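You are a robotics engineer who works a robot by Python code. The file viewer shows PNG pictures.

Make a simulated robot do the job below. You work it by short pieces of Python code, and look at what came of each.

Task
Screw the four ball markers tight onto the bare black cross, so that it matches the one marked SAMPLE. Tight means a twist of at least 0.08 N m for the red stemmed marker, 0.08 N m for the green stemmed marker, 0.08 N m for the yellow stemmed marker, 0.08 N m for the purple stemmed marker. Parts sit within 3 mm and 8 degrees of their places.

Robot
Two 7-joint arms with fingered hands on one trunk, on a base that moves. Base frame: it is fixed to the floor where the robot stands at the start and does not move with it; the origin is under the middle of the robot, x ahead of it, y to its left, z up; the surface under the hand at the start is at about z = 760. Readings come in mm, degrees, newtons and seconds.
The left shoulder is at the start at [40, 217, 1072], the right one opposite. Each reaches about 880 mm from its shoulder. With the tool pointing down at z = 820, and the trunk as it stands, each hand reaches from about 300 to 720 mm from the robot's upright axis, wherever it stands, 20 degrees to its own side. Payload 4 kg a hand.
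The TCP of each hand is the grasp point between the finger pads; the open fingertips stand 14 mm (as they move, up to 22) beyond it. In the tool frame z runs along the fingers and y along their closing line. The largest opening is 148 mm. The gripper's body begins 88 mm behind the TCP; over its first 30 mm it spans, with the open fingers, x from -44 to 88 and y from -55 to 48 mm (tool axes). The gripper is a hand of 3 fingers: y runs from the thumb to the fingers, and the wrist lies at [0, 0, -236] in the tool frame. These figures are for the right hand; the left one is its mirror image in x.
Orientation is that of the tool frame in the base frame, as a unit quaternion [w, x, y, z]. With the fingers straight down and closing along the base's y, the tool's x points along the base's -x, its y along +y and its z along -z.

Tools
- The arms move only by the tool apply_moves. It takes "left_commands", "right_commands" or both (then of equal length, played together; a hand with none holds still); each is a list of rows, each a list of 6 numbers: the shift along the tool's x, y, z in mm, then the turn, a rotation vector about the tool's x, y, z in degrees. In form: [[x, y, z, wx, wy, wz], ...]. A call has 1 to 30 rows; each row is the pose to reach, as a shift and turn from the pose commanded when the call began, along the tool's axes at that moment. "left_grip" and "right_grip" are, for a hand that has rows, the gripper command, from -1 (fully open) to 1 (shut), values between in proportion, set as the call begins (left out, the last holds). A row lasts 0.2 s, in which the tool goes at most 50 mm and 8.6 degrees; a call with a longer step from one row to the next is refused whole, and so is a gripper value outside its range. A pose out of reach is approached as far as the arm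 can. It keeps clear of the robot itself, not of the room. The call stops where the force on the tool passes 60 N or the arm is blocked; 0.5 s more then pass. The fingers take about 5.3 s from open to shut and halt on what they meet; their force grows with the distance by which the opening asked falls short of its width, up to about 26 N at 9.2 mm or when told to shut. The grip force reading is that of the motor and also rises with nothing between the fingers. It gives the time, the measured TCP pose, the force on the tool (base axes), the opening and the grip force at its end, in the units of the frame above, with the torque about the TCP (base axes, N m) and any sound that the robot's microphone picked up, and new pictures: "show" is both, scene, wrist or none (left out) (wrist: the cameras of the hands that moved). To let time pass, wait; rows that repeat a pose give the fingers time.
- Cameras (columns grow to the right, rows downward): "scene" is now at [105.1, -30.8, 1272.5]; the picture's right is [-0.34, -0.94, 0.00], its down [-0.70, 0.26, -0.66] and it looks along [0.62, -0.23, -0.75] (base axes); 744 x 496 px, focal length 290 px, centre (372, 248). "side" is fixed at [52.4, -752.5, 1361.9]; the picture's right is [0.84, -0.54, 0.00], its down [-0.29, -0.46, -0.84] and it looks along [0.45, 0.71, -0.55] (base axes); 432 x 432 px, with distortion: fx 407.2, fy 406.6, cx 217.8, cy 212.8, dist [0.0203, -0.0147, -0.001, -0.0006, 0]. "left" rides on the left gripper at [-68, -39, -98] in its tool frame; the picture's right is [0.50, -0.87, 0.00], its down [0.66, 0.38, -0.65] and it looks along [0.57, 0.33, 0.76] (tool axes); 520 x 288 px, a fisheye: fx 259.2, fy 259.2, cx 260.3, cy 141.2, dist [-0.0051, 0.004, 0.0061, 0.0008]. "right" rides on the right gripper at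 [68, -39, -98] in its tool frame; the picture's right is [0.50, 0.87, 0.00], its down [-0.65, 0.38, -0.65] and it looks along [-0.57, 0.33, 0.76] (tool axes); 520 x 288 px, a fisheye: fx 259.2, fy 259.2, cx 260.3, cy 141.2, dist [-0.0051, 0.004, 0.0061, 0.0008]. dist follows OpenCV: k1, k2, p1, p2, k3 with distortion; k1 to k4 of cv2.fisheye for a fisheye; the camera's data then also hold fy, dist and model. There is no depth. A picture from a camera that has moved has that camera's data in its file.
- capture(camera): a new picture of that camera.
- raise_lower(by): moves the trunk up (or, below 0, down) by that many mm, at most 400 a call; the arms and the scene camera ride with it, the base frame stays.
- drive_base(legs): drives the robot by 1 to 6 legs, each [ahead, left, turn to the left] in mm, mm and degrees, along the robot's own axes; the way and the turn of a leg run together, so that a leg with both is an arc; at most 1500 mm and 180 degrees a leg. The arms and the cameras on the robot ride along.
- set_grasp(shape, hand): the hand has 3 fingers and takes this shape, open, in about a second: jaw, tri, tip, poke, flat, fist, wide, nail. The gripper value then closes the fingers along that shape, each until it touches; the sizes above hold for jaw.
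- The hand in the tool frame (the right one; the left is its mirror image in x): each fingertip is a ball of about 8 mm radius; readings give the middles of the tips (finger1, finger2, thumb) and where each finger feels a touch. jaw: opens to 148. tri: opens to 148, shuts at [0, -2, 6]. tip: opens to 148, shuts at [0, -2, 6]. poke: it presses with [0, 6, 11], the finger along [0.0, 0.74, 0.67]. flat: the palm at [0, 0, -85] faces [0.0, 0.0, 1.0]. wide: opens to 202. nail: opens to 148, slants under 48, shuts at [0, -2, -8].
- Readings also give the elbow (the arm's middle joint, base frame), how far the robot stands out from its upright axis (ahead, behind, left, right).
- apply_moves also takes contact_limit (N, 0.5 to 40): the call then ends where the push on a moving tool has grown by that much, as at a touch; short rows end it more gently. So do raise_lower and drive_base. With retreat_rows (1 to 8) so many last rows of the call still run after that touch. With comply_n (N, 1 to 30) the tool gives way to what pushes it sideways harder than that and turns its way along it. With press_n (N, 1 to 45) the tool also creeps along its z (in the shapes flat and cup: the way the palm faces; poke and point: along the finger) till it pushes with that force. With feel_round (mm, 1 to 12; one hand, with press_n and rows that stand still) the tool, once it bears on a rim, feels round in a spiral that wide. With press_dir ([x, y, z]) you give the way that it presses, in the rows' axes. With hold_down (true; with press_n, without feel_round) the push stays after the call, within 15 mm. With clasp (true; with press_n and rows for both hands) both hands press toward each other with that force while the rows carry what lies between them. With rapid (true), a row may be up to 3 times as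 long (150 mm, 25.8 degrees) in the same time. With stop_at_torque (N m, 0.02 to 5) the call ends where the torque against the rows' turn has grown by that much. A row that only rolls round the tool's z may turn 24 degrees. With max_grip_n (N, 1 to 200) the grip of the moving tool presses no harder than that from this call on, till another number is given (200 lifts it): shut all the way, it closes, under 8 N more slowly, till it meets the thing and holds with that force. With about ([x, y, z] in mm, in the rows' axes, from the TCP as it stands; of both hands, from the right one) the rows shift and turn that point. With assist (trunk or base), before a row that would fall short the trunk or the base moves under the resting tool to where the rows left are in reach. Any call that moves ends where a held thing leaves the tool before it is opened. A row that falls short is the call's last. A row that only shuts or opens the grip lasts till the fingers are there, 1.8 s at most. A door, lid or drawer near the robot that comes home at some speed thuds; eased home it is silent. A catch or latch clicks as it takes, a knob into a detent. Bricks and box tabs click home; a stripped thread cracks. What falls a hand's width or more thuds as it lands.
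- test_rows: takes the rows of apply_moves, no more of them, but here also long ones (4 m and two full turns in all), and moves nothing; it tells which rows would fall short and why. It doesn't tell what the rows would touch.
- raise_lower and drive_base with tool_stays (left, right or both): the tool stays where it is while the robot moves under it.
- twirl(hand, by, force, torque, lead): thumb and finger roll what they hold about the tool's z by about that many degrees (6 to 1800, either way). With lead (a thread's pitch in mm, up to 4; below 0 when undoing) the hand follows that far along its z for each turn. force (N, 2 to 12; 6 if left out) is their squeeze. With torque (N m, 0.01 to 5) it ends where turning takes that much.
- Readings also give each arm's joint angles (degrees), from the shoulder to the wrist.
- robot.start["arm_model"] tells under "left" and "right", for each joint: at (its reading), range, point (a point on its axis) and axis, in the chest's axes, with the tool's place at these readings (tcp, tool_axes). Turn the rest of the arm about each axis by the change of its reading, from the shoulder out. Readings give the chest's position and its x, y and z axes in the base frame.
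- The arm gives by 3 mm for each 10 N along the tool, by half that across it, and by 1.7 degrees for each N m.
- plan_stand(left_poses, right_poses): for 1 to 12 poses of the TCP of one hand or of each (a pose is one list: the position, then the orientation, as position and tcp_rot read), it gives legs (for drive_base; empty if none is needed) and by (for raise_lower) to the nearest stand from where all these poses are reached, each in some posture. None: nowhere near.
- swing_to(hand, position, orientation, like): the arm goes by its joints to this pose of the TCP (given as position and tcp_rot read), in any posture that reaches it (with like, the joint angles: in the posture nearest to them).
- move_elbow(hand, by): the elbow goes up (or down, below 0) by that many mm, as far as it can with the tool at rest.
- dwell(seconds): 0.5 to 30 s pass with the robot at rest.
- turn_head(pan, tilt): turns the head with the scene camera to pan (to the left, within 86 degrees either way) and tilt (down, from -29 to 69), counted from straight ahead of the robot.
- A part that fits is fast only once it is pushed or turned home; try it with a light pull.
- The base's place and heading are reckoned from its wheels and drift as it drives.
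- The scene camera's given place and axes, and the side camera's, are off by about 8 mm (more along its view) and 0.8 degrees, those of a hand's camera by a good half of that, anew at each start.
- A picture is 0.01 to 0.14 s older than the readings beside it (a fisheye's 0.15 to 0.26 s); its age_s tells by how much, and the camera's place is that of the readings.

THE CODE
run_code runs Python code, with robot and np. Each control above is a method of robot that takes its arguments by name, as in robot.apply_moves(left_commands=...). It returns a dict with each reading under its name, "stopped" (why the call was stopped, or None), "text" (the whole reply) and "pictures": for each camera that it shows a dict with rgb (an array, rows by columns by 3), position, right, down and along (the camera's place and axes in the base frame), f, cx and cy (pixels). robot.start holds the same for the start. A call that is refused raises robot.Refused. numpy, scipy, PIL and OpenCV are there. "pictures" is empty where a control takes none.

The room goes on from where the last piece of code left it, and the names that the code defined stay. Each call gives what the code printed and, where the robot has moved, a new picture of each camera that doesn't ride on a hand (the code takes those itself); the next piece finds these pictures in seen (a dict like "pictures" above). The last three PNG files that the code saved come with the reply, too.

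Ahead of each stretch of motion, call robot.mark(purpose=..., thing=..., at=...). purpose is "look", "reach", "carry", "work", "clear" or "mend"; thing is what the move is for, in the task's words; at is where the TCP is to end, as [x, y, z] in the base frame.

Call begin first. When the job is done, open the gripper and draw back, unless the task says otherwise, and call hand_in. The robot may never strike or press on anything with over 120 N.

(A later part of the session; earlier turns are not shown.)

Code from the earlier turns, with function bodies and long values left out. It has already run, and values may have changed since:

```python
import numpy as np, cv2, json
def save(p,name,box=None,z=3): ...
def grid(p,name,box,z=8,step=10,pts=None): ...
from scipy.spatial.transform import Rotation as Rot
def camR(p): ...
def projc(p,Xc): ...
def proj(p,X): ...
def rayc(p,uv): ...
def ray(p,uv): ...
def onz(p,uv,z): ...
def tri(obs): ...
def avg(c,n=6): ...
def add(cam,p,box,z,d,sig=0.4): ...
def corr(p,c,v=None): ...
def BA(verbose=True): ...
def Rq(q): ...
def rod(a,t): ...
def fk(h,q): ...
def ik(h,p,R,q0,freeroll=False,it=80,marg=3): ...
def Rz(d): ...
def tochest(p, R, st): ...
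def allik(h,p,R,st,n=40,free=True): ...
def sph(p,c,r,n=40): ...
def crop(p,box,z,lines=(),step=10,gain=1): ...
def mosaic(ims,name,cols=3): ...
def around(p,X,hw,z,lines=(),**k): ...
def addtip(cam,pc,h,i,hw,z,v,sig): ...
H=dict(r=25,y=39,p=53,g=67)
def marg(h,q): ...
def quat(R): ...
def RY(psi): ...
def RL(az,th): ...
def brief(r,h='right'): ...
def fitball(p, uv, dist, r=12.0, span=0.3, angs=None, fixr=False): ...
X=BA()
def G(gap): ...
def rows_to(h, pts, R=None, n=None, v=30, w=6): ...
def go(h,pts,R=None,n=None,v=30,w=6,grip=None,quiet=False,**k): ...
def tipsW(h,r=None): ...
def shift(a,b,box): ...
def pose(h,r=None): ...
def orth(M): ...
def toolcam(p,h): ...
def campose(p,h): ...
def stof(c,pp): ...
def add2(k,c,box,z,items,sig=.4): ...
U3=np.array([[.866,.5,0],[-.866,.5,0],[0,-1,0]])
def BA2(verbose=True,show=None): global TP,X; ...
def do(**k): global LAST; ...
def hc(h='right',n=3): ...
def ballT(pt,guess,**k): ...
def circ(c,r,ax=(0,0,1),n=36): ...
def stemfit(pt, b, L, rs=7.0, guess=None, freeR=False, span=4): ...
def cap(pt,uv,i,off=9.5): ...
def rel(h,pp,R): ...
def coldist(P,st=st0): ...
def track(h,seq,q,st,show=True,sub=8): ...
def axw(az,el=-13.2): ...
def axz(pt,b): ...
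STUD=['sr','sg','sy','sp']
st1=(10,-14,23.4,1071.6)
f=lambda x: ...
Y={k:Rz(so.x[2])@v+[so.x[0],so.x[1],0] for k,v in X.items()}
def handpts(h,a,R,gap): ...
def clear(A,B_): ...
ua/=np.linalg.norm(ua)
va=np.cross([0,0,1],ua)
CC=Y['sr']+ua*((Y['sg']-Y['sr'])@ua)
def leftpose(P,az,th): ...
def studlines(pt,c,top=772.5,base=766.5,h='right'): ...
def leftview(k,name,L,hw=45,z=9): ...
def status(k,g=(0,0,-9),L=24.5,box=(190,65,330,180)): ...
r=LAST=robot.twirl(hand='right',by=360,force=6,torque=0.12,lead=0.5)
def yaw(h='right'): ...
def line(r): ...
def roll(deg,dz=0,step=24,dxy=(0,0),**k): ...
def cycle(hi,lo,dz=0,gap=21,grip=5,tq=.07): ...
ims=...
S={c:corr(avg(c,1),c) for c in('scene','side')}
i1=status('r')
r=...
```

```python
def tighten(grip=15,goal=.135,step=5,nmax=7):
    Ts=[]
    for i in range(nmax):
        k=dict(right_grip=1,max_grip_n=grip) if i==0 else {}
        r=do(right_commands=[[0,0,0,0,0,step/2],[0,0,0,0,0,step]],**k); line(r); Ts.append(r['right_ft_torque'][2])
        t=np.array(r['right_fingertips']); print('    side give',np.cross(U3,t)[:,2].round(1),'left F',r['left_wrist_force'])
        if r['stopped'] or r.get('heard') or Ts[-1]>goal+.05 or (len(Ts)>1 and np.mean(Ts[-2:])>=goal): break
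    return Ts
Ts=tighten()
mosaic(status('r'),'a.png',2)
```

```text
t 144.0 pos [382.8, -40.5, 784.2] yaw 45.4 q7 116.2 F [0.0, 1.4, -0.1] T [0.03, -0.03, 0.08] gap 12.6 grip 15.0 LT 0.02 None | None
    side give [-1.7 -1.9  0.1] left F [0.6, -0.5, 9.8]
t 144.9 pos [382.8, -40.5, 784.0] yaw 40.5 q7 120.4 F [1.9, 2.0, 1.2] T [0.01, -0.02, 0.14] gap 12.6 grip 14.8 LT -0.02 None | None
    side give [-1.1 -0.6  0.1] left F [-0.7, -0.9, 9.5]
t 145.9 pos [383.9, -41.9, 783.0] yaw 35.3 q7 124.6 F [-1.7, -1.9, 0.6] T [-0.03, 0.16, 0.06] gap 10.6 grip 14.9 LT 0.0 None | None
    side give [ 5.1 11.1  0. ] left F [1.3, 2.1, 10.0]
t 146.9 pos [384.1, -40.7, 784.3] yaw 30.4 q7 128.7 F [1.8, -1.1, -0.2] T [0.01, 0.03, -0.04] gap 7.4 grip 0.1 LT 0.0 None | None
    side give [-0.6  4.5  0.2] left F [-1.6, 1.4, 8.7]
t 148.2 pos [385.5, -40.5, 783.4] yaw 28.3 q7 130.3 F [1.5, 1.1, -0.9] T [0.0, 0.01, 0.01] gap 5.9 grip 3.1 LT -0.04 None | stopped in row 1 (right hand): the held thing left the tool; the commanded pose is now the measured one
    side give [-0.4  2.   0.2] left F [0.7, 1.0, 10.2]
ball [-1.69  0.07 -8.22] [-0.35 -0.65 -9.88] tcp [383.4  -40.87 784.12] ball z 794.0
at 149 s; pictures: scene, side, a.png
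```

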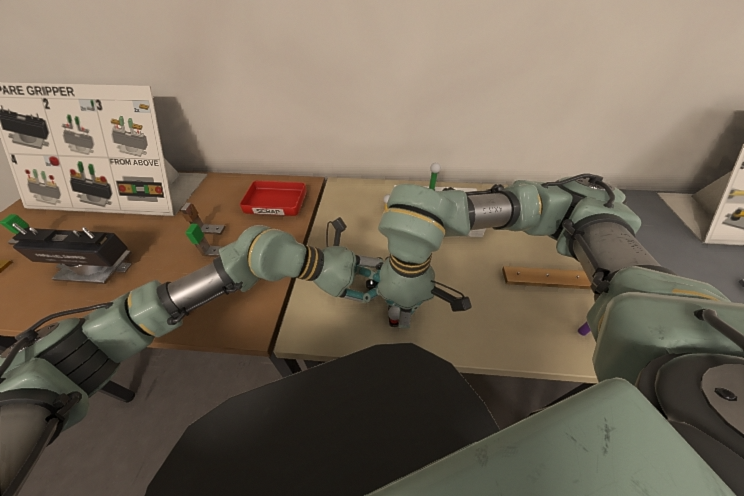

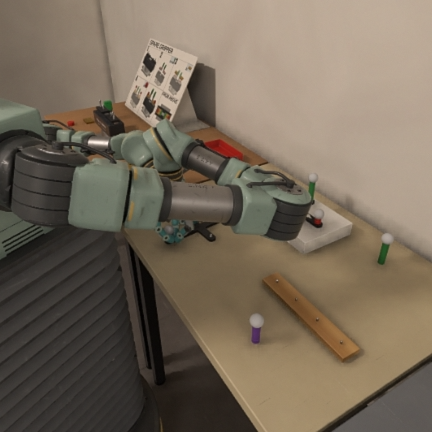

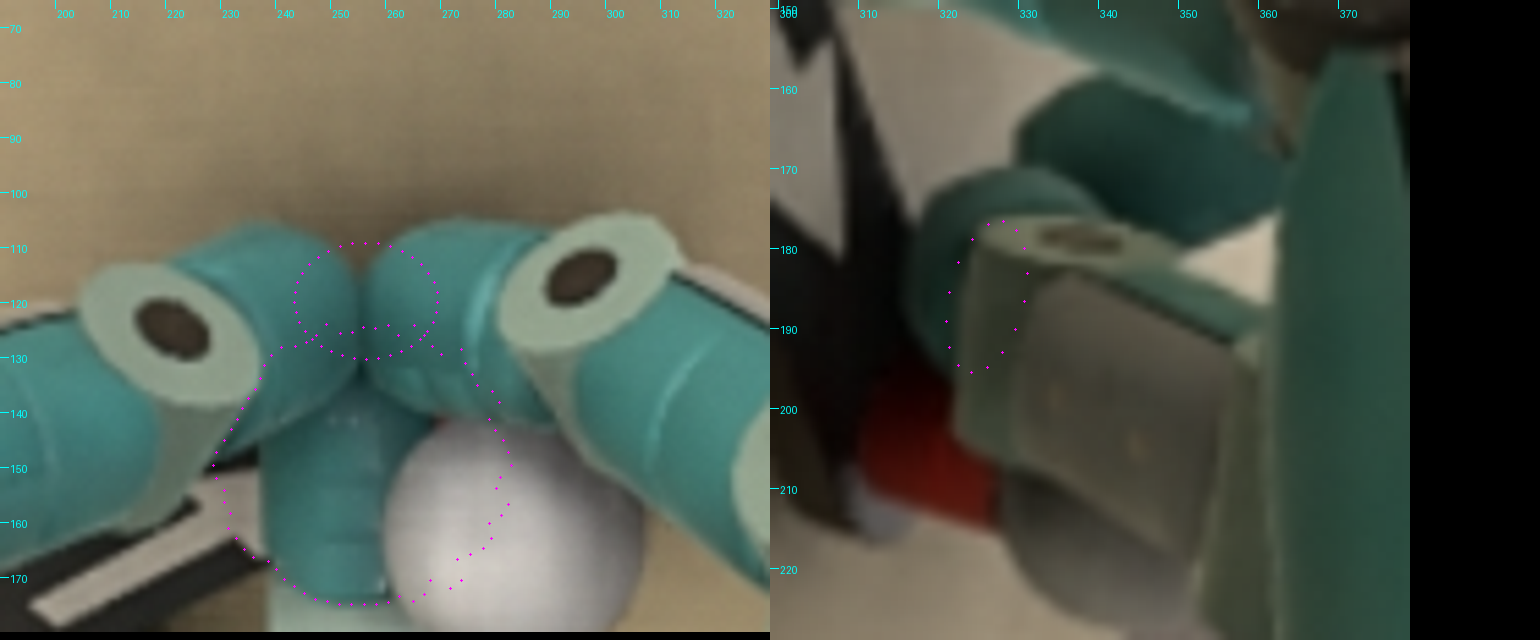

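```python
p,pt=hc(n=2); u,D,E=fitball(pt,(284,164),132,12.5,span=.2); b=pt['position']+ray(pt,u)*D; a,R=pose('right'); print(b,a+R@b, onz(pt,u,-8.3))
crop(pt,(0,0,520,288),3,[E],gain=1.3,step=20).save('a.png')
pl=avg('left',2); plc=corr(pl,'left')
crop(plc,(0,0,520,288),3,[proj(plc,[Y[k] for k in STUD])],gain=1.3,step=20).save('b.png')
S={c:corr(avg(c,1),c) for c in('scene','side')}
mosaic([around(S[c],CC+[-30,0,20],50,8,[proj(S[c],[(Y if c=='scene' else X)[k] for k in STUD])],gain=1.4) for c in S],'c.png')
brief(LAST,'left')
```

```text
[-2.77 17.11 -7.68] [379.79 -24.07 790.95] [-2.26 16.73 -8.3 ]
t 148.2 stopped stopped in row 1 (right hand): the held thing left the tool; the commanded pose is now the measured one
  left position [459.1, 1.9, 776.6]
  left tcp_rot [0.063, -0.122, 0.886, -0.443]
  left wrist_force [0.7, 1.0, 10.2]
  left ft_torque [-0.03, -0.03, -0.04]
  left finger_gap 7.5
  left grip_force 3.7
  left fingertips [[-5.5, -2.9, 3.2], [6.9, -1.6, 3.1], [0.6, -12.8, 6.5]]
  left joint angles [61.7, 16.3, -79.1, 98.5, -109.8, 53.9, -41.5]
   {'left_still pressing with': 10, 'left_touch': [[-5.0, -0.5, 7.2], [4.8, 1.6, 6.0], None], 'right_touch': [[6.1, 7.0, -0.7], [-9.5, 6.8, -2.1], None], "right joints allow a turn about the tool's z of": [60.0, -340.0], 'robot x, y, heading': [6.6, -16.7, 23.4], 'chest position': [10.4, -14.4, 1070.6], 'stopped in row 1 (right hand)': 'the held thing left the tool; the commanded pose is now the measured one'}
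at 153 s; pictures: a.png, b.png, c.png
```

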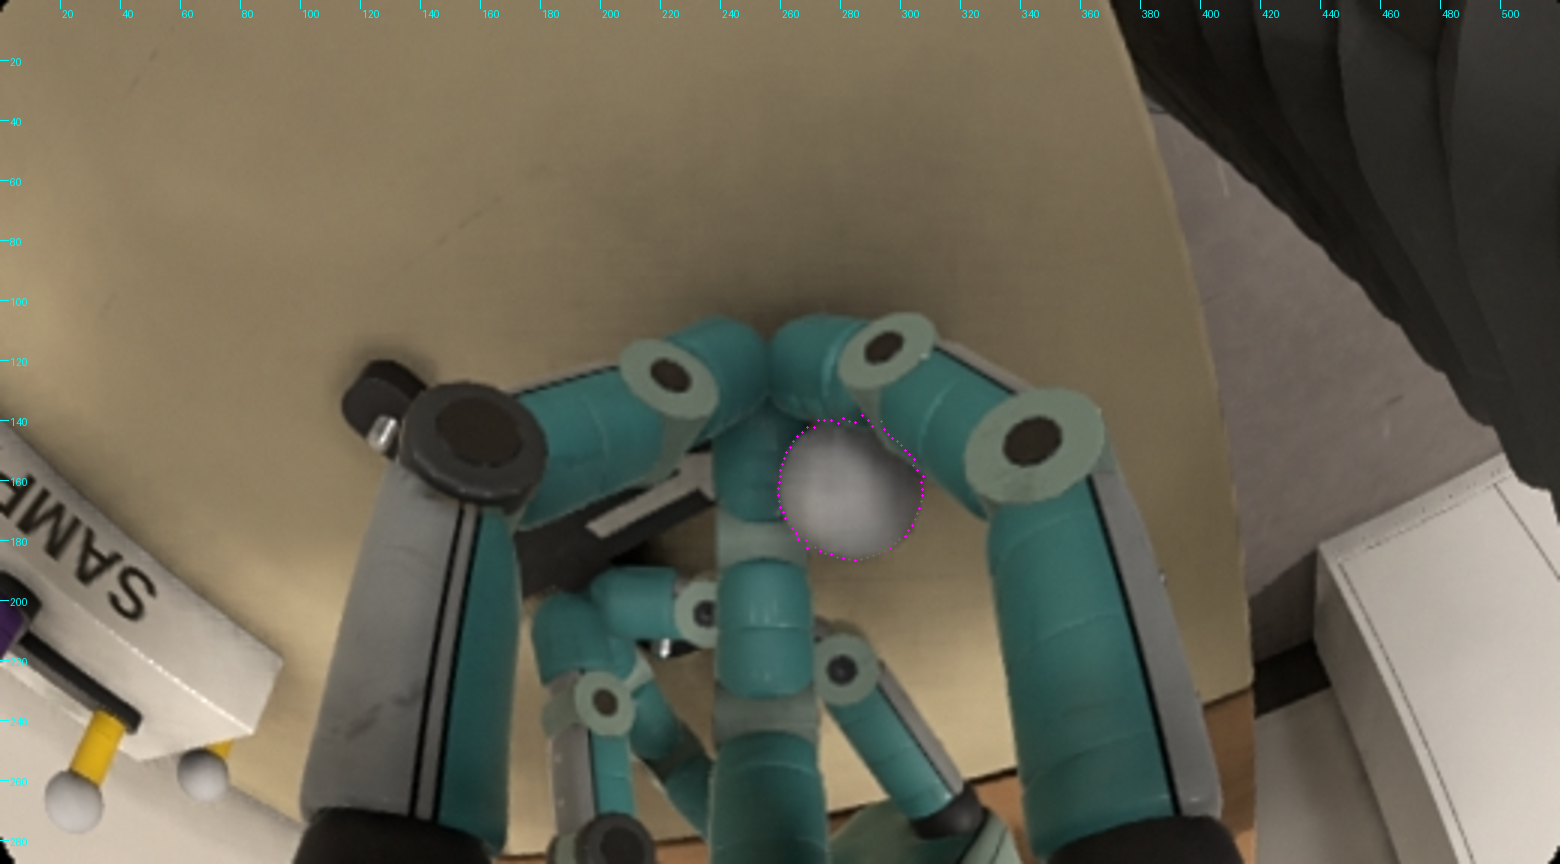

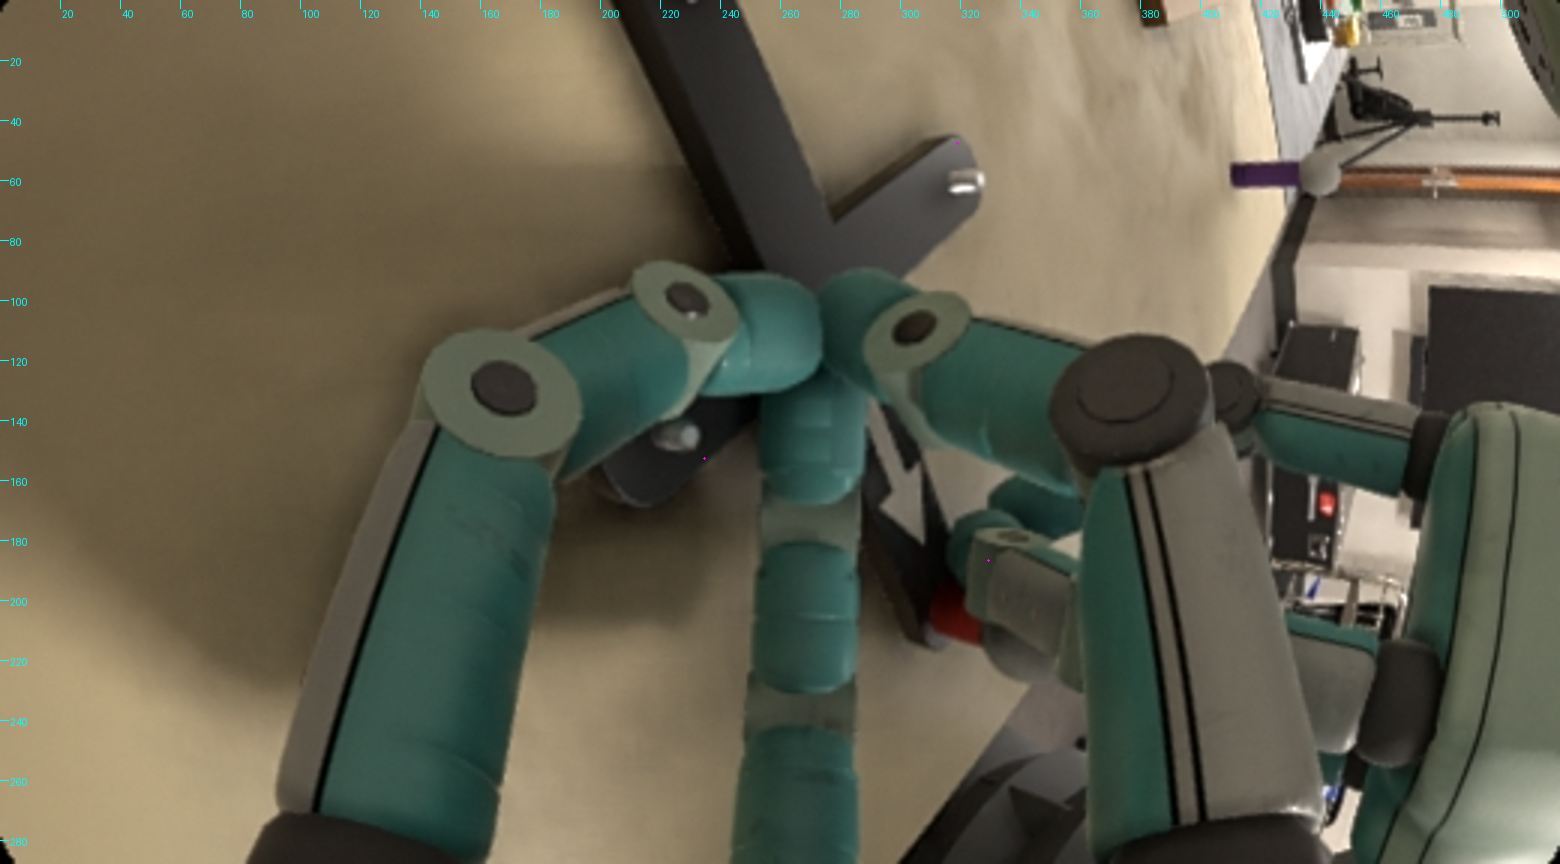

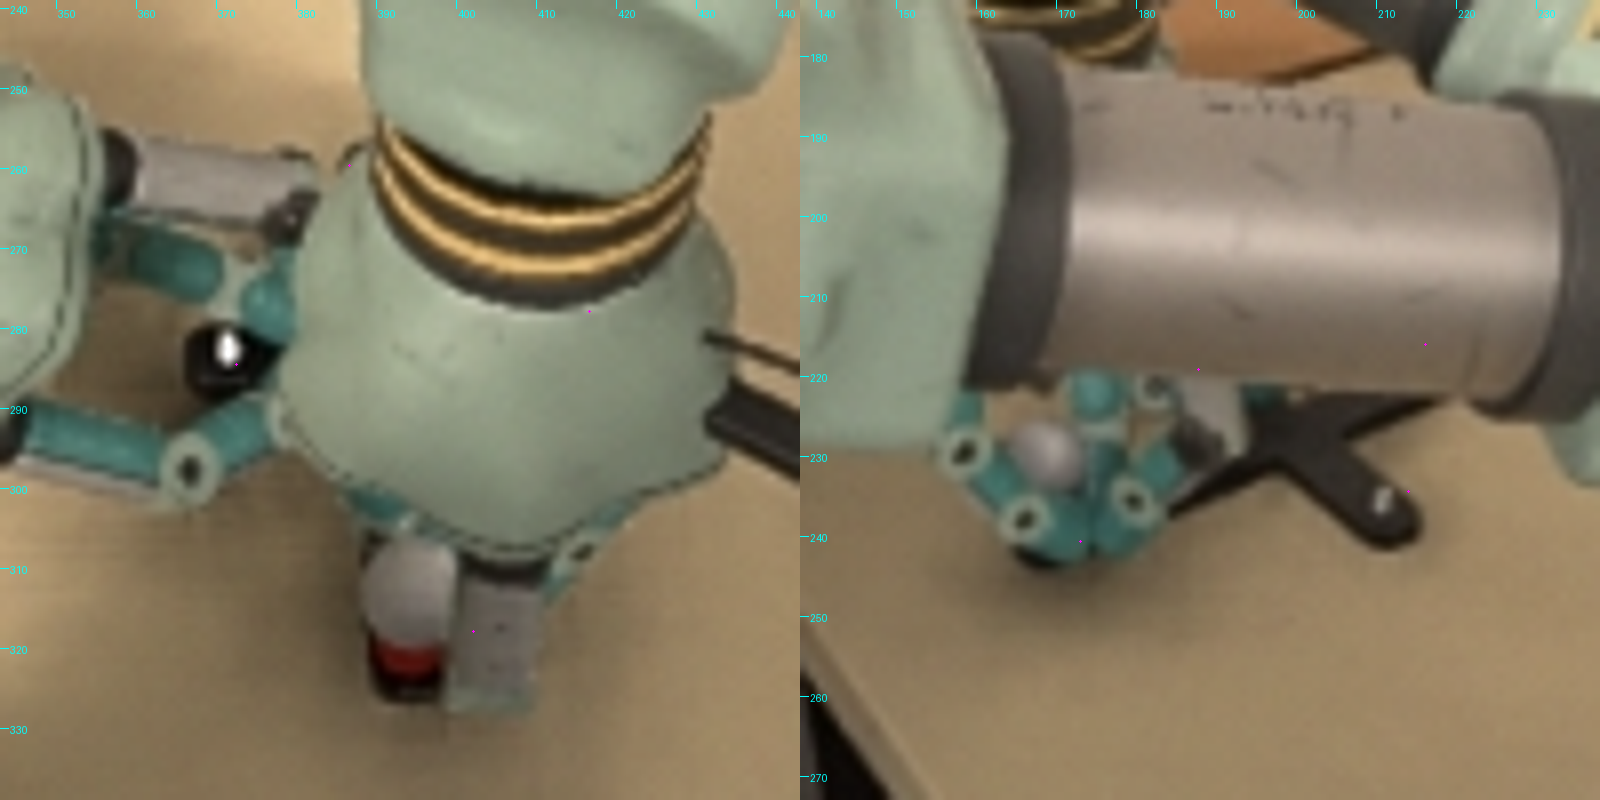

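```python
Lh=handpts('left',*pose('left',LAST),4)
print([(ps,round(clear(Lh,handpts('right',np.array([380,-24,799.]),RY(ps),32)))) for ps in range(30,200,15)], round(clear(Lh,handpts('right',np.array([380,-24,784.]),RY(28),32))))
a,R=pose('right'); robot.mark(purpose='mend',thing='red stemmed marker',at=[380,-24,799])
c=np.array([-2.4,16.5])
rows=[[0]*6,[*(c*.1),0,0,0,-3],[*(c*.35),0,0,0,-6],[*(c*.7),0,0,0,-12],[*c,-1,0,0,-20],[*c,-6,0,0,-28],[*c,-11,0,0,-36],[*c,-15,0,0,-44],[*c,-15.8,0,0,-52],[*c,-15.8,0,0,-60]]
cl=[clear(Lh,handpts('right',a+R@w[:3],R@Rz(w[5]),32)) for w in rows]; print(np.round(cl))
assert min(cl)>0
r=do(right_commands=[[float(v) for v in w] for w in rows],right_grip=G(32)); line(r)
mosaic(status('r',g=(0,0,8)),'a.png',2)
```

```text
[(30, 13), (45, 15), (60, 20), (75, 26), (90, 16), (105, 8), (120, 7), (135, 12), (150, 13), (165, 15), (180, 20), (195, 18)] 4
[13. 12. 10.  8.  9. 14. 21. 27. 23. 17.]
t 156.0 pos [378.1, -25.8, 800.2] yaw 88.2 q7 81.4 F [-0.5, 0.2, 0.3] T [0.0, -0.05, 0.0] gap 32.2 grip 0.1 LT -0.04 None | None
ball [0.66 0.86 7.19] [0.53 0.93 7.38] tcp [379.   -24.8  799.29] ball z 791.91
at 157 s; pictures: scene, side, a.png
```

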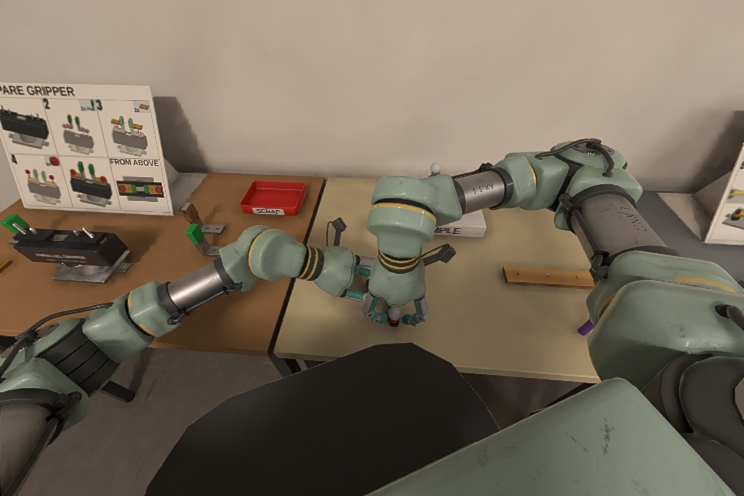

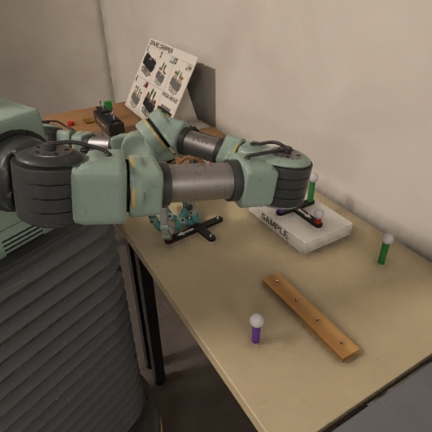

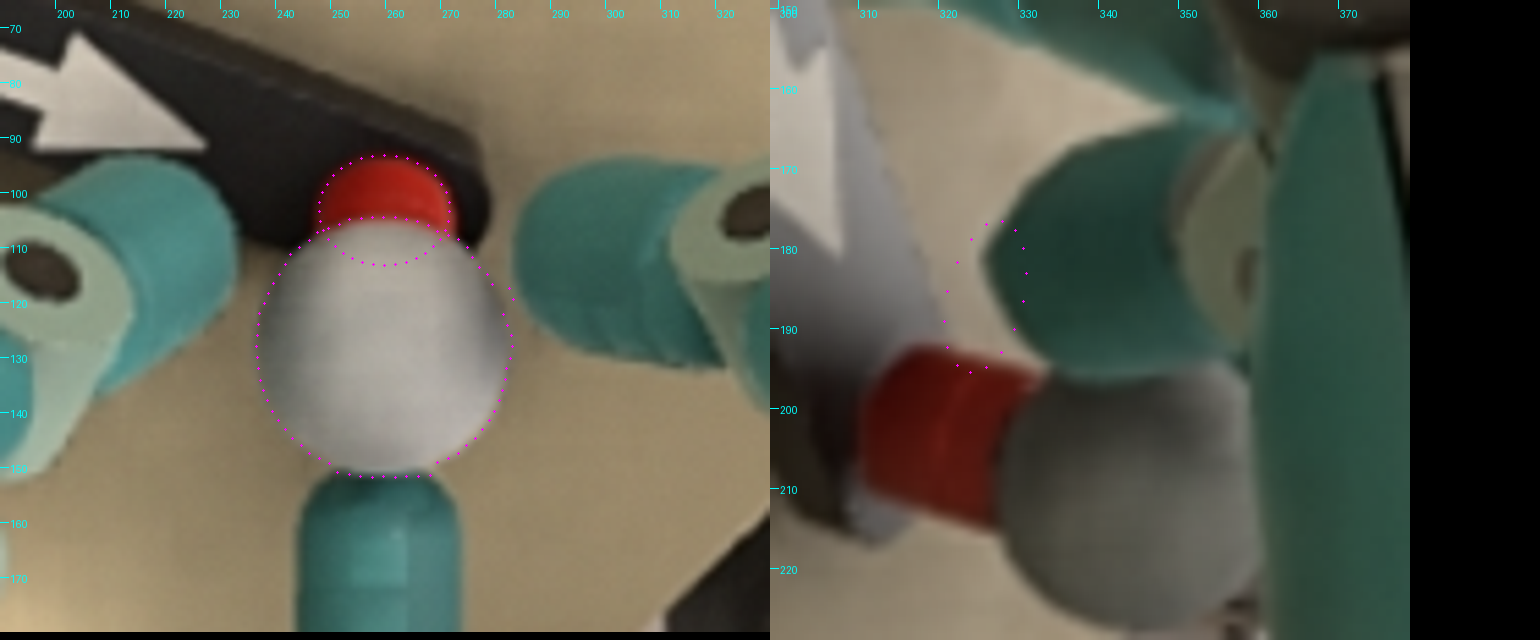

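```python
robot.mark(purpose='work',thing='red stemmed marker',at=[379,-25,799])
def give(r): print('    side give',np.cross(U3,np.array(r['right_fingertips']))[:,2].round(1),'touch',r.get('right_touch'),'left F',r['left_wrist_force'])
r=do(right_commands=[[.6,.9,-1,0,0,0]],right_grip=1,max_grip_n=9); line(r); give(r)
r=do(right_commands=[[0,0,0,0,0,float(w)] for w in np.arange(3,31,3)],press_n=4,stop_at_torque=.14); line(r); give(r)
mosaic(status('r',g=(0,0,7)),'a.png',2)
```

```text
t 157.8 pos [377.4, -25.4, 801.9] yaw 88.2 q7 81.6 F [0.4, 0.2, 0.6] T [0.04, -0.02, -0.01] gap 21.0 grip 3.2 LT 0.01 None | None
    side give [ 0.5 -0.9  0.4] touch [[11.2, 5.9, 7.5], [-10.8, 6.2, 7.0], [0.2, -12.9, 7.8]] left F [-0.8, 0.3, 9.1]
t 159.6 pos [376.9, -24.6, 800.7] yaw 76.2 q7 91.9 F [0.2, 2.0, 2.1] T [0.02, -0.03, 0.15] gap 21.0 grip 8.8 LT 0.04 None | stopped in row 5 (right hand): the torque grew by the amount asked; the commanded pose is now the measured one
    side give [-1.3 -1.6 -0.7] touch [[12.0, 4.2, 5.5], [-9.4, 7.5, 6.1], [-0.3, -12.6, 6.2]] left F [-0.8, -0.2, 10.1]
ball [1.06 0.22 7.57] [0.35 0.62 8.63] tcp [378.02 -25.03 800.8 ] ball z 792.17
at 161 s; pictures: scene, side, a.png
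```

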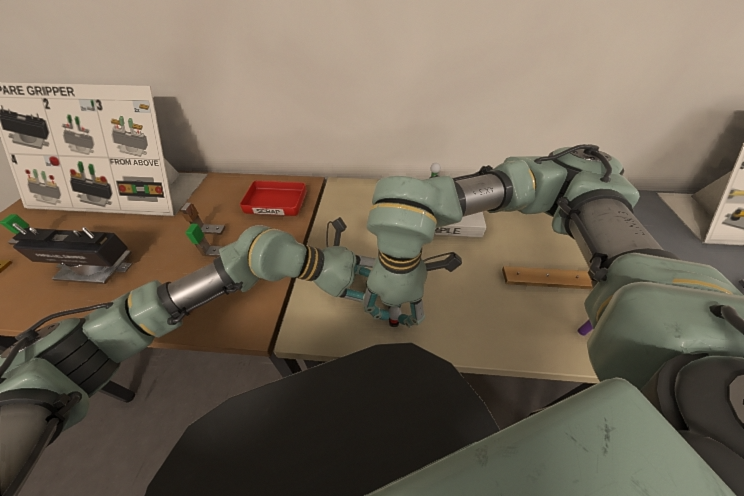

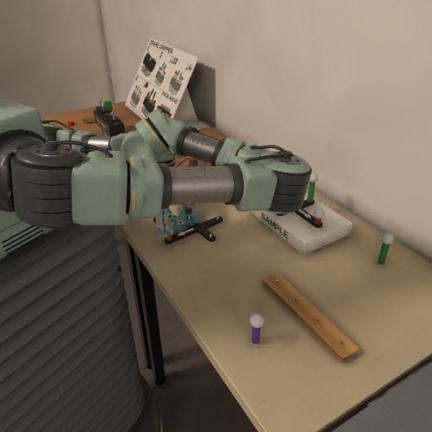

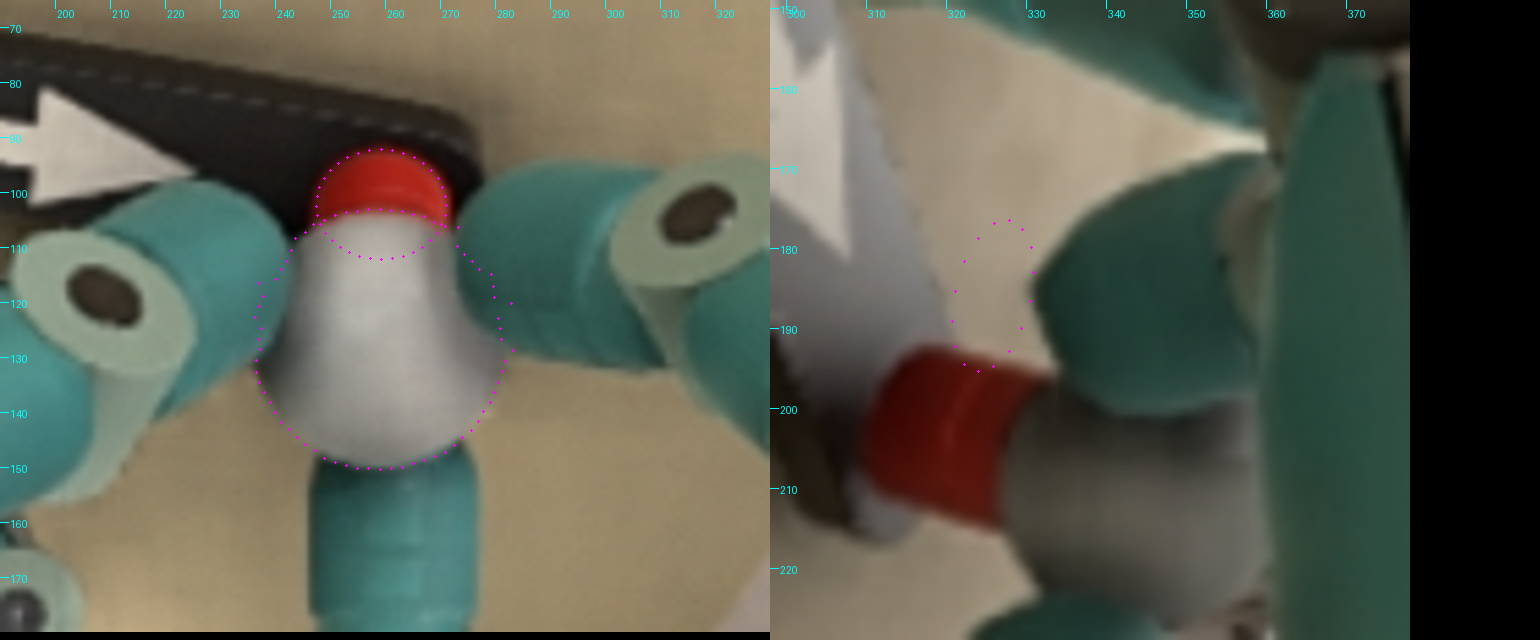

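```python
a,R=pose('right'); robot.mark(purpose='clear',thing='red stemmed marker',at=[385,-35,870])
r=do(right_commands=[[0]*6],right_grip=G(36)); line(r)
r=go('right',[a+[0,0,35],a+[8,-10,70]],n=5,quiet=True); line(r)
p=avg('right',2); pc=corr(p,'right')
crop(pc,(0,0,520,288),3,[],gain=1.3,step=20).save('a.png')
S={c:corr(avg(c,1),c) for c in('scene','side')}
```

```text
t 161.8 pos [378.0, -25.4, 799.0] yaw 75.8 q7 92.1 F [0.01, 0.03, 0.94] T [0.03, 0.0, -0.02] gap 36.0 grip 0.1 LT -0.02 None | None
t 163.4 pos [387.3, -36.1, 870.8] yaw 75.8 q7 88.3 F [0.3, -0.6, -0.2] T [-0.01, -0.03, -0.01] gap 35.8 grip 0.0 LT 0.0 None | None
at 164 s; pictures: scene, side, a.png
```

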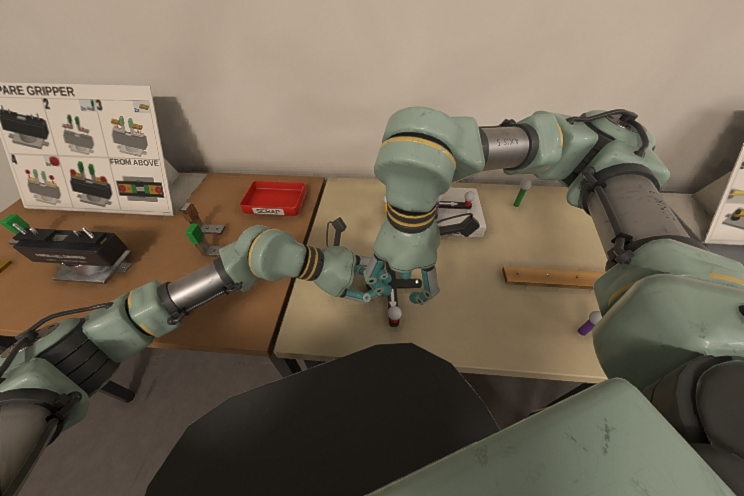

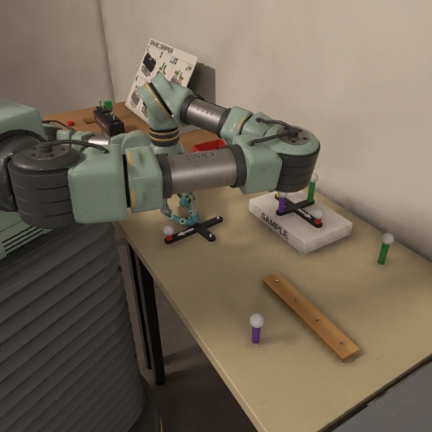

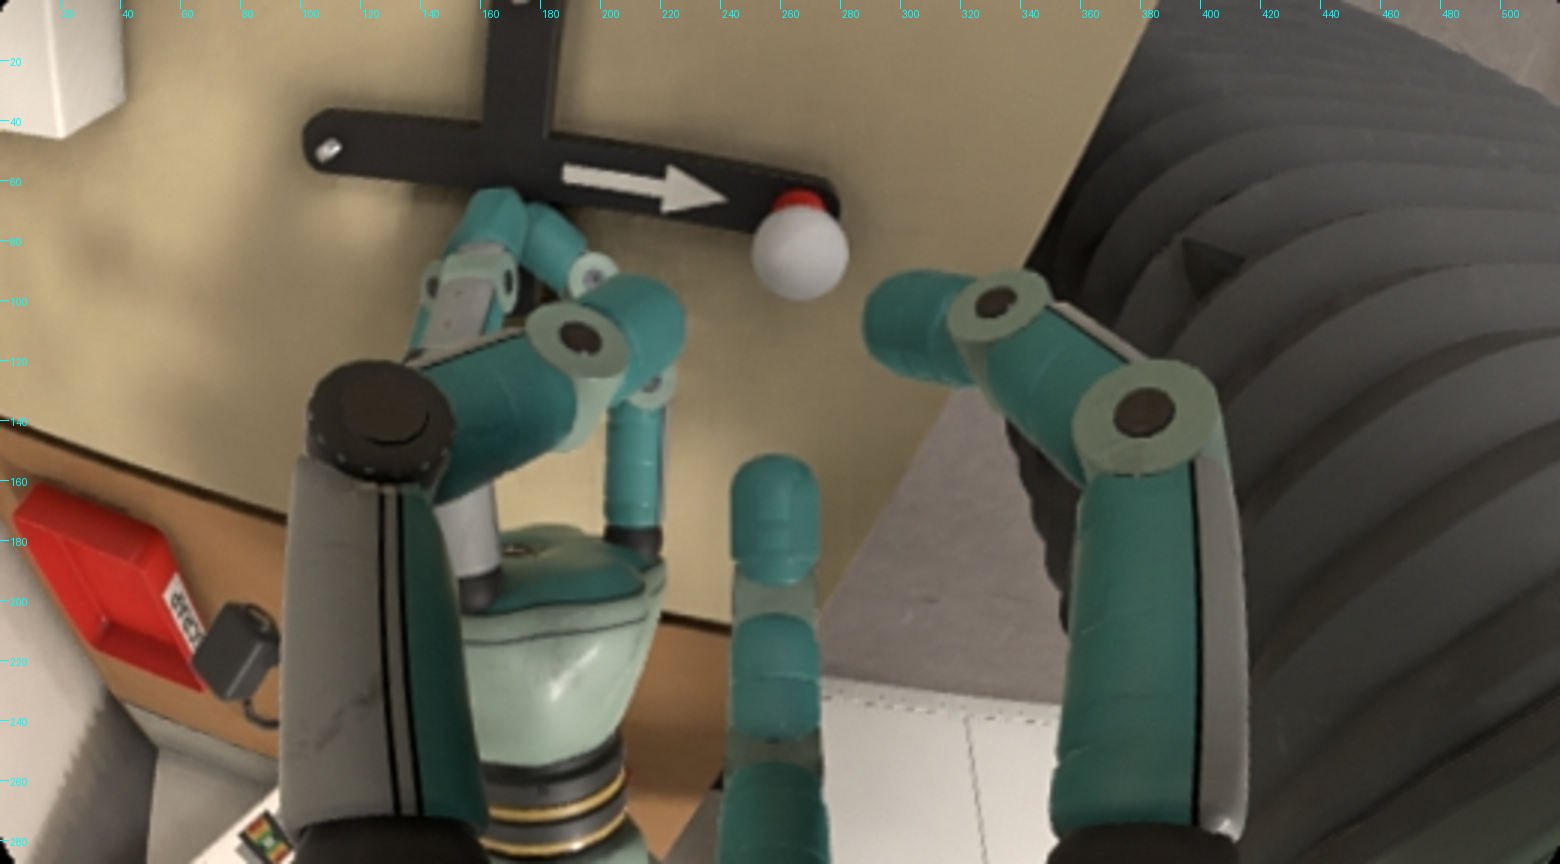

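```python
ry=onz(pc,(329/3,149/3),770.5); rr_=onz(pc,(801/3,253/3),791.7); print(ry,rr_,np.linalg.norm((ry-rr_)[:2]))
def setcross(pr,py):
    global ua,va,CC
    ua=np.r_[(py-pr)[:2],0];ua/=np.linalg.norm(ua);va=np.cross([0,0,1],ua); m=np.r_[(py+pr)[:2]/2,767.]
    CC=m+ua*12.5
    for k,v in dict(sr=-85*ua,sy=60*ua,sg=-52*va,sp=42*va).items(): Y[k]=CC+v+[0,0,3.5]
    print('cross',CC,np.degrees(np.arctan2(ua[1],ua[0])),{k:Y[k] for k in STUD})
setcross(rr_,ry)
def marker(k): 
    c=Y['s'+k]; L=H[k]-.5; return np.array([np.r_[c[:2],767+z] for z in list(np.arange(3,L-8,5))+[L]]),np.r_[[7.5]*len(np.arange(3,L-8,5)),12.5]
PS=list(range(15,286,15)); print(PS)
def scan(Lh,k,z,gap=32): return [round(clear(Lh,handpts('right',np.r_[Y['s'+k][:2],z],RY(ps),gap))) for ps in PS]
Lh=handpts('left',*pose('left',LAST),4)
print('now y ball',scan(Lh,'y',814)); print('now y stem',scan(Lh,'y',797,20)); print('now g ball',scan(Lh,'g',842)); print('now g stem',scan(Lh,'g',805,20))
for s_,az,th,ro in [(50,100,50,0),(50,110,45,0),(45,115,50,0),(45,120,45,0),(40,125,50,0),(55,105,40,0),(45,115,50,120),(45,115,50,-120)]:
    a,R=leftpose(CC-ua*s_,az,th); R=R@Rz(ro); a=a-[0,0,3]; Lh=handpts('left',a,R,2)
    print(s_,az,th,ro,'red',round(clear(Lh,marker('r'))),'p',scan(Lh,'p',829),'y',min(scan(Lh,'y',797,20)),'g',min(scan(Lh,'g',805,20)))
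    track('left',[(a,R)],LAST['left_joint angles'],st1)
```

```text
[522.94 -16.3  770.5 ] [377.46 -25.09 791.7 ] 145.73762173849974
cross [462.68 -19.94 767.  ] 3.457514509666233 {'sr': array([377.83, -25.06, 770.5 ]), 'sg': array([465.81, -71.84, 770.5 ]), 'sy': array([522.57, -16.32, 770.5 ]), 'sp': array([460.15,  21.99, 770.5 ])}
[15, 30, 45, 60, 75, 90, 105, 120, 135, 150, 165, 180, 195, 210, 225, 240, 255, 270, 285]
now y ball [0, 5, 12, 20, 21, 20, 9, 1, 0, 5, 12, 20, 21, 20, 9, 1, 0, 5, 12]
now y stem [-2, 3, 10, 18, 26, 19, 8, -1, -2, 3, 10, 18, 26, 19, 5, -7, -4, 3, 10]
now g ball [41, 32, 25, 20, 21, 26, 34, 43, 41, 32, 25, 20, 21, 26, 34, 43, 41, 32, 25]
now g stem [28, 19, 13, 9, 10, 15, 23, 32, 28, 19, 13, 9, 10, 15, 23, 32, 28, 19, 13]
50 100 50 0 red 0 p [-22, -19, -17, -12, -10, -19, -27, -28, -22, -19, -17, -12, -10, -19, -27, -28, -22, -19, -17] y -13 g 6
   [  63.   15.  -82.  104. -112.   57.  -39.] 0.1 elbow [227. 390. 914.] fa [293. 323. 910.] wrist [381. 157. 930.] col 178
50 110 45 0 red -6 p [-25, -17, -17, -14, -9, -12, -18, -26, -25, -17, -17, -14, -9, -12, -18, -26, -25, -17, -17] y -19 g 1
   [  64.   14.  -84.  110. -130.   62.  -17.] 0.0 elbow [234. 385. 920.] fa [291. 311. 920.] wrist [355. 135. 945.] col 146
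45 115 50 0 red -5 p [-16, -14, -21, -26, -19, -21, -12, -17, -16, -14, -21, -26, -19, -21, -12, -17, -16, -14, -21] y -10 g 4
   [  59.   16.  -81.  113. -137.   59.  -11.] 0.0 elbow [215. 390. 894.] fa [272. 316. 896.] wrist [341. 143. 930.] col 136
45 120 45 0 red -9 p [-21, -16, -18, -24, -21, -18, -15, -19, -21, -16, -18, -24, -21, -18, -15, -19, -21, -16, -18] y -16 g -2
   [  62.   14.  -84.  114. -145.   67.   -2.] 0.0 elbow [230. 380. 908.] fa [282. 301. 911.] wrist [334. 123. 945.] col 121
40 125 50 0 red -9 p [-13, -12, -13, -23, -28, -17, -14, -11, -13, -12, -13, -23, -28, -17, -14, -11, -13, -12, -13] y -4 g 1
   [  57.   15.  -81.  117. -153.   66.    3.] 0.0 elbow [211. 380. 879.] fa [263. 302. 886.] wrist [318. 127. 930.] col 109
55 105 40 0 red -6 p [-33, -25, -16, -12, -12, -12, -22, -32, -33, -25, -16, -12, -12, -12, -22, -32, -33, -25, -34] y -18 g -9
   [  69.   12.  -86.  108. -124.   65.  -23.] 0.0 elbow [251. 377. 944.] fa [307. 302. 942.] wrist [368. 124. 959.] col 154
45 115 50 120 red -5 p [-16, -14, -14, -11, -6, -1, -12, -17, -16, -14, -14, -11, -6, -1, -12, -17, -16, -14, -14] y 34 g 4
   [  77.   15. -102.  113. -134.   38. -108.] 0.1 elbow [250. 402. 984.] fa [298. 324. 961.] wrist [340. 143. 930.] col 136
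45 115 50 -120 red -5 p [-16, -14, -14, -11, -6, -1, -12, -17, -16, -14, -14, -11, -6, -1, -12, -17, -16, -14, -14] y 34 g 4
   [  42.   10.  -60.  113. -148.   83.   86.] 0.1 elbow [175. 334. 811.] fa [244. 276. 837.] wrist [340. 143. 930.] col 136
at 164 s; pictures: none, as the robot has not moved
```

```python
for az,th,ro in [(105,55,0),(112,55,0),(112,62,0),(105,62,120),(112,62,120)]:
    a,R=leftpose(np.r_[Y['sr'][:2],803],az,th); R=R@Rz(ro); a=a-[0,0,3]; L2=handpts('left',a,R,2)
    print(az,th,ro,'p',scan(L2,'p',829),'\n      stem',scan(L2,'p',803,20))
    track('left',[(a,R)],LAST['left_joint angles'],st1)
SM=(np.array([Y[k]-[0,0,d] for k in('Sy','Sg','Sp','Sr') for d in (0,15,25)]),np.tile([12.5,7.5,7.5],4))
for ps in (45,60,75,180,300):
    print(ps,[round(clear(SM,handpts('right',Y['y']+[0,0,dz],RY(ps),32))) for dz in (60,30,9,0,-10)])
print(Y['y'],Y['bFL'],Y['bBL'],Y['Sy'])
track('right',[([560,-40,930],RY(70)),(Y['y']+[0,0,100],RY(60)),(Y['y']+[0,0,9],RY(60))],LAST['right_joint angles'],st1)
track('right',[([560,-40,930],RY(120)),(Y['y']+[0,0,100],RY(180)),(Y['y']+[0,0,9],RY(180))],LAST['right_joint angles'],st1)
```

```text
105 55 0 p [-10, -10, -10, -10, -17, -24, -21, -12, -10, -10, -10, -10, -17, -24, -21, -12, -10, -10, -10] 
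      stem [-18, -18, -18, -18, -18, -18, -18, -18, -18, -18, -18, -18, -18, -18, -18, -18, -18, -18, -18]
   [  60.   20.  -79.  118. -123.   56.  -23.] 0.2 elbow [204. 411. 902.] fa [261. 337. 909.] wrist [327. 164. 950.] col 132
112 55 0 p [0, 0, 0, 0, -5, -12, -13, -7, 0, 0, 0, 0, -5, -12, -13, -7, 0, -1, -2] 
      stem [-7, -7, -7, -7, -7, -7, -7, -7, -7, -7, -7, -7, -7, -7, -7, -7, -7, -21, -24]
   [  58.   20.  -79.  122. -137.   59.  -10.] 0.0 elbow [198. 408. 891.] fa [250. 331. 901.] wrist [305. 157. 950.] col 108
112 62 0 p [13, 14, 15, 12, 2, -3, -3, 3, 13, 14, 15, 12, 2, -3, -3, 3, 9, 0, 1] 
      stem [6, 6, 6, 6, 6, 3, 4, 6, 6, 6, 6, 6, 6, 3, 4, 6, -5, -19, -18]
   [  52.   22.  -76.  122. -134.   51.  -14.] 0.0 elbow [171. 412. 863.] fa [229. 339. 873.] wrist [299. 171. 925.] col 108
105 62 120 p [8, 9, 13, 17, 25, 24, 16, 10, 8, 9, 13, 17, 25, 24, 16, 10, 8, 9, 13] 
      stem [-1, 0, 4, 9, 16, 21, 11, 4, -1, 0, 4, 9, 16, 21, 11, 4, -1, 0, 1]
   [  74.   22. -100.  117. -114.   24. -129.] 0.1 elbow [219. 435. 971.] fa [271. 359. 949.] wrist [323. 179. 925.] col 134
112 62 120 p [13, 14, 17, 19, 26, 32, 23, 17, 13, 14, 17, 19, 26, 32, 23, 17, 13, 14, 17] 
      stem [6, 6, 9, 13, 20, 28, 19, 10, 6, 6, 9, 13, 20, 28, 19, 10, 6, 6, 9]
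   [  73.   23. -101.  122. -143.   28. -101.] 0.1 elbow [217. 435. 965.] fa [261. 355. 944.] wrist [298. 171. 925.] col 108
45 [26, 22, 24, 25, 22]
60 [20, 13, 14, 14, 13]
75 [13, 2, 1, 2, 1]
180 [20, 13, 14, 14, 13]
300 [20, 13, 14, 14, 13]
[699.18  -9.17 797.49] [618.1  -21.52 792.4 ] [765.93 -24.97 792.28] [686.18 -59.49 840.57]
   [  97.   44.  -84.   99. -126.  125.   55.] 0.0 elbow [ 478. -302. 1113.] fa [ 524. -223. 1133.] wrist [ 560.  -40. 1166.] col 368
   [  95.   28.  -89.   53. -128.  118.   39.] 0.0 elbow [ 494. -197. 1105.] fa [ 575. -150. 1114.] wrist [ 699.   -9. 1133.] col 475
   [  85.   28.  -86.   54. -129.  108.   44.] 0.1 elbow [ 494. -199. 1048.] fa [ 575. -152. 1045.] wrist [ 699.   -9. 1042.] col 448
   [ 102.   45.  -91.   99. -120.  118.    8.] 0.0 elbow [ 474. -304. 1132.] fa [ 521. -224. 1146.] wrist [ 560.  -40. 1166.] col 368
   [ 101.   27. -103.   53. -112.  109.  -77.] 0.0 elbow [ 491. -195. 1129.] fa [ 572. -149. 1135.] wrist [ 699.   -9. 1133.] col 475
   [  91.   28. -101.   54. -113.   99.  -72.] 0.1 elbow [ 495. -197. 1075.] fa [ 576. -150. 1067.] wrist [ 699.   -9. 1042.] col 448
at 164 s; pictures: none, as the robot has not moved
```

```python
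def Rx(d): return rod(np.array([1.,0,0]),np.radians(d))
def pathclear(rows,obs,gap=36,h='right'):
    a,R=pose(h); return [round(min(clear(o,handpts(h,a+R@np.array(w[:3]),R@Rot.from_rotvec(np.radians(w[3:])).as_matrix(),gap)) for o in obs)) for w in rows]
Ry_=Rx(-10)@RY(59)
tg=Y['y']-Ry_[:,2]*34
rows=rows_to('right',[[520,-60,925],tg-Ry_[:,2]*95,tg],Ry_,n=16); rows.append(rows[-1])
cl=pathclear(rows,[Lh,SM]); print(cl); assert min(cl)>8
robot.mark(purpose='reach',thing='yellow stemmed marker',at=[699,-8,806])
r=do(right_commands=rows,right_grip=G(32)); line(r); print(r['right_joint angles'],r['chest position'])
p,pt=hc(); b,E=ballT(pt,[0,0,34],span=.3); a,R=pose('right'); print(b,axz(pt,b),a+R@b)
edge=np.linspace(Y['bFL'],Y['bBL'],30)
crop(pt,(120,0,400,200),5,[E,proj(pt,(edge-a)@R)],gain=1.1).save('a.png')
S={c:corr(avg(c,1),c) for c in('scene','side')}
mosaic([around(S[c],Y['y']+[0,0,20],35,10,gain=1.3) for c in S],'c.png')
```

```text
[4, 9, 23, 43, 67, 93, 93, 86, 84, 72, 63, 55, 44, 31, 24, 21, 21]
Traceback (most recent call last):
  File "code53", line 8, in <module>
    cl=pathclear(rows,[Lh,SM]); print(cl); assert min(cl)>8
                                                  ^^^^^^^^^
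AssertionError
at 164 s; pictures: none, as the robot has not moved
```

```python
rows=rows_to('right',[[410,-60,915],[540,-55,930],tg-Ry_[:,2]*95,tg],Ry_,n=16); rows.append(rows[-1])
cl=pathclear(rows,[Lh,SM]); print(cl); assert min(cl)>8
robot.mark(purpose='reach',thing='yellow stemmed marker',at=[699,-8,806])
r=do(right_commands=rows,right_grip=G(32)); line(r); print(r['right_joint angles'],r['chest position'])
p,pt=hc(); b,E=ballT(pt,[0,0,34],span=.3); a,R=pose('right'); print(b,axz(pt,b),a+R@b)
edge=np.linspace(Y['bFL'],Y['bBL'],30)
crop(pt,(120,0,400,200),5,[E,proj(pt,(edge-a)@R)],gain=1.1).save('a.png')
S={c:corr(avg(c,1),c) for c in('scene','side')}
mosaic([around(S[c],Y['y']+[0,0,20],35,10,gain=1.3) for c in S],'c.png')
```

```text
[13, 24, 39, 56, 75, 97, 99, 89, 86, 75, 66, 58, 46, 32, 25, 21, 21]
t 168.0 pos [699.7, -2.0, 830.4] yaw 58.3 q7 42.0 F [0.4, 0.4, -1.0] T [0.01, 0.02, 0.05] gap 32.0 grip 0.0 LT -0.03 None | None
[91.7, 21.5, -95.9, 47.9, -130.4, 116.0, 42.0] [11.7, -13.3, 1070.0]
[-0.48  0.54 33.98] [ 0.12  0.21 32.9 ] [698.96  -8.49 797.39]
at 169 s; pictures: scene, side, a.png, c.png
```

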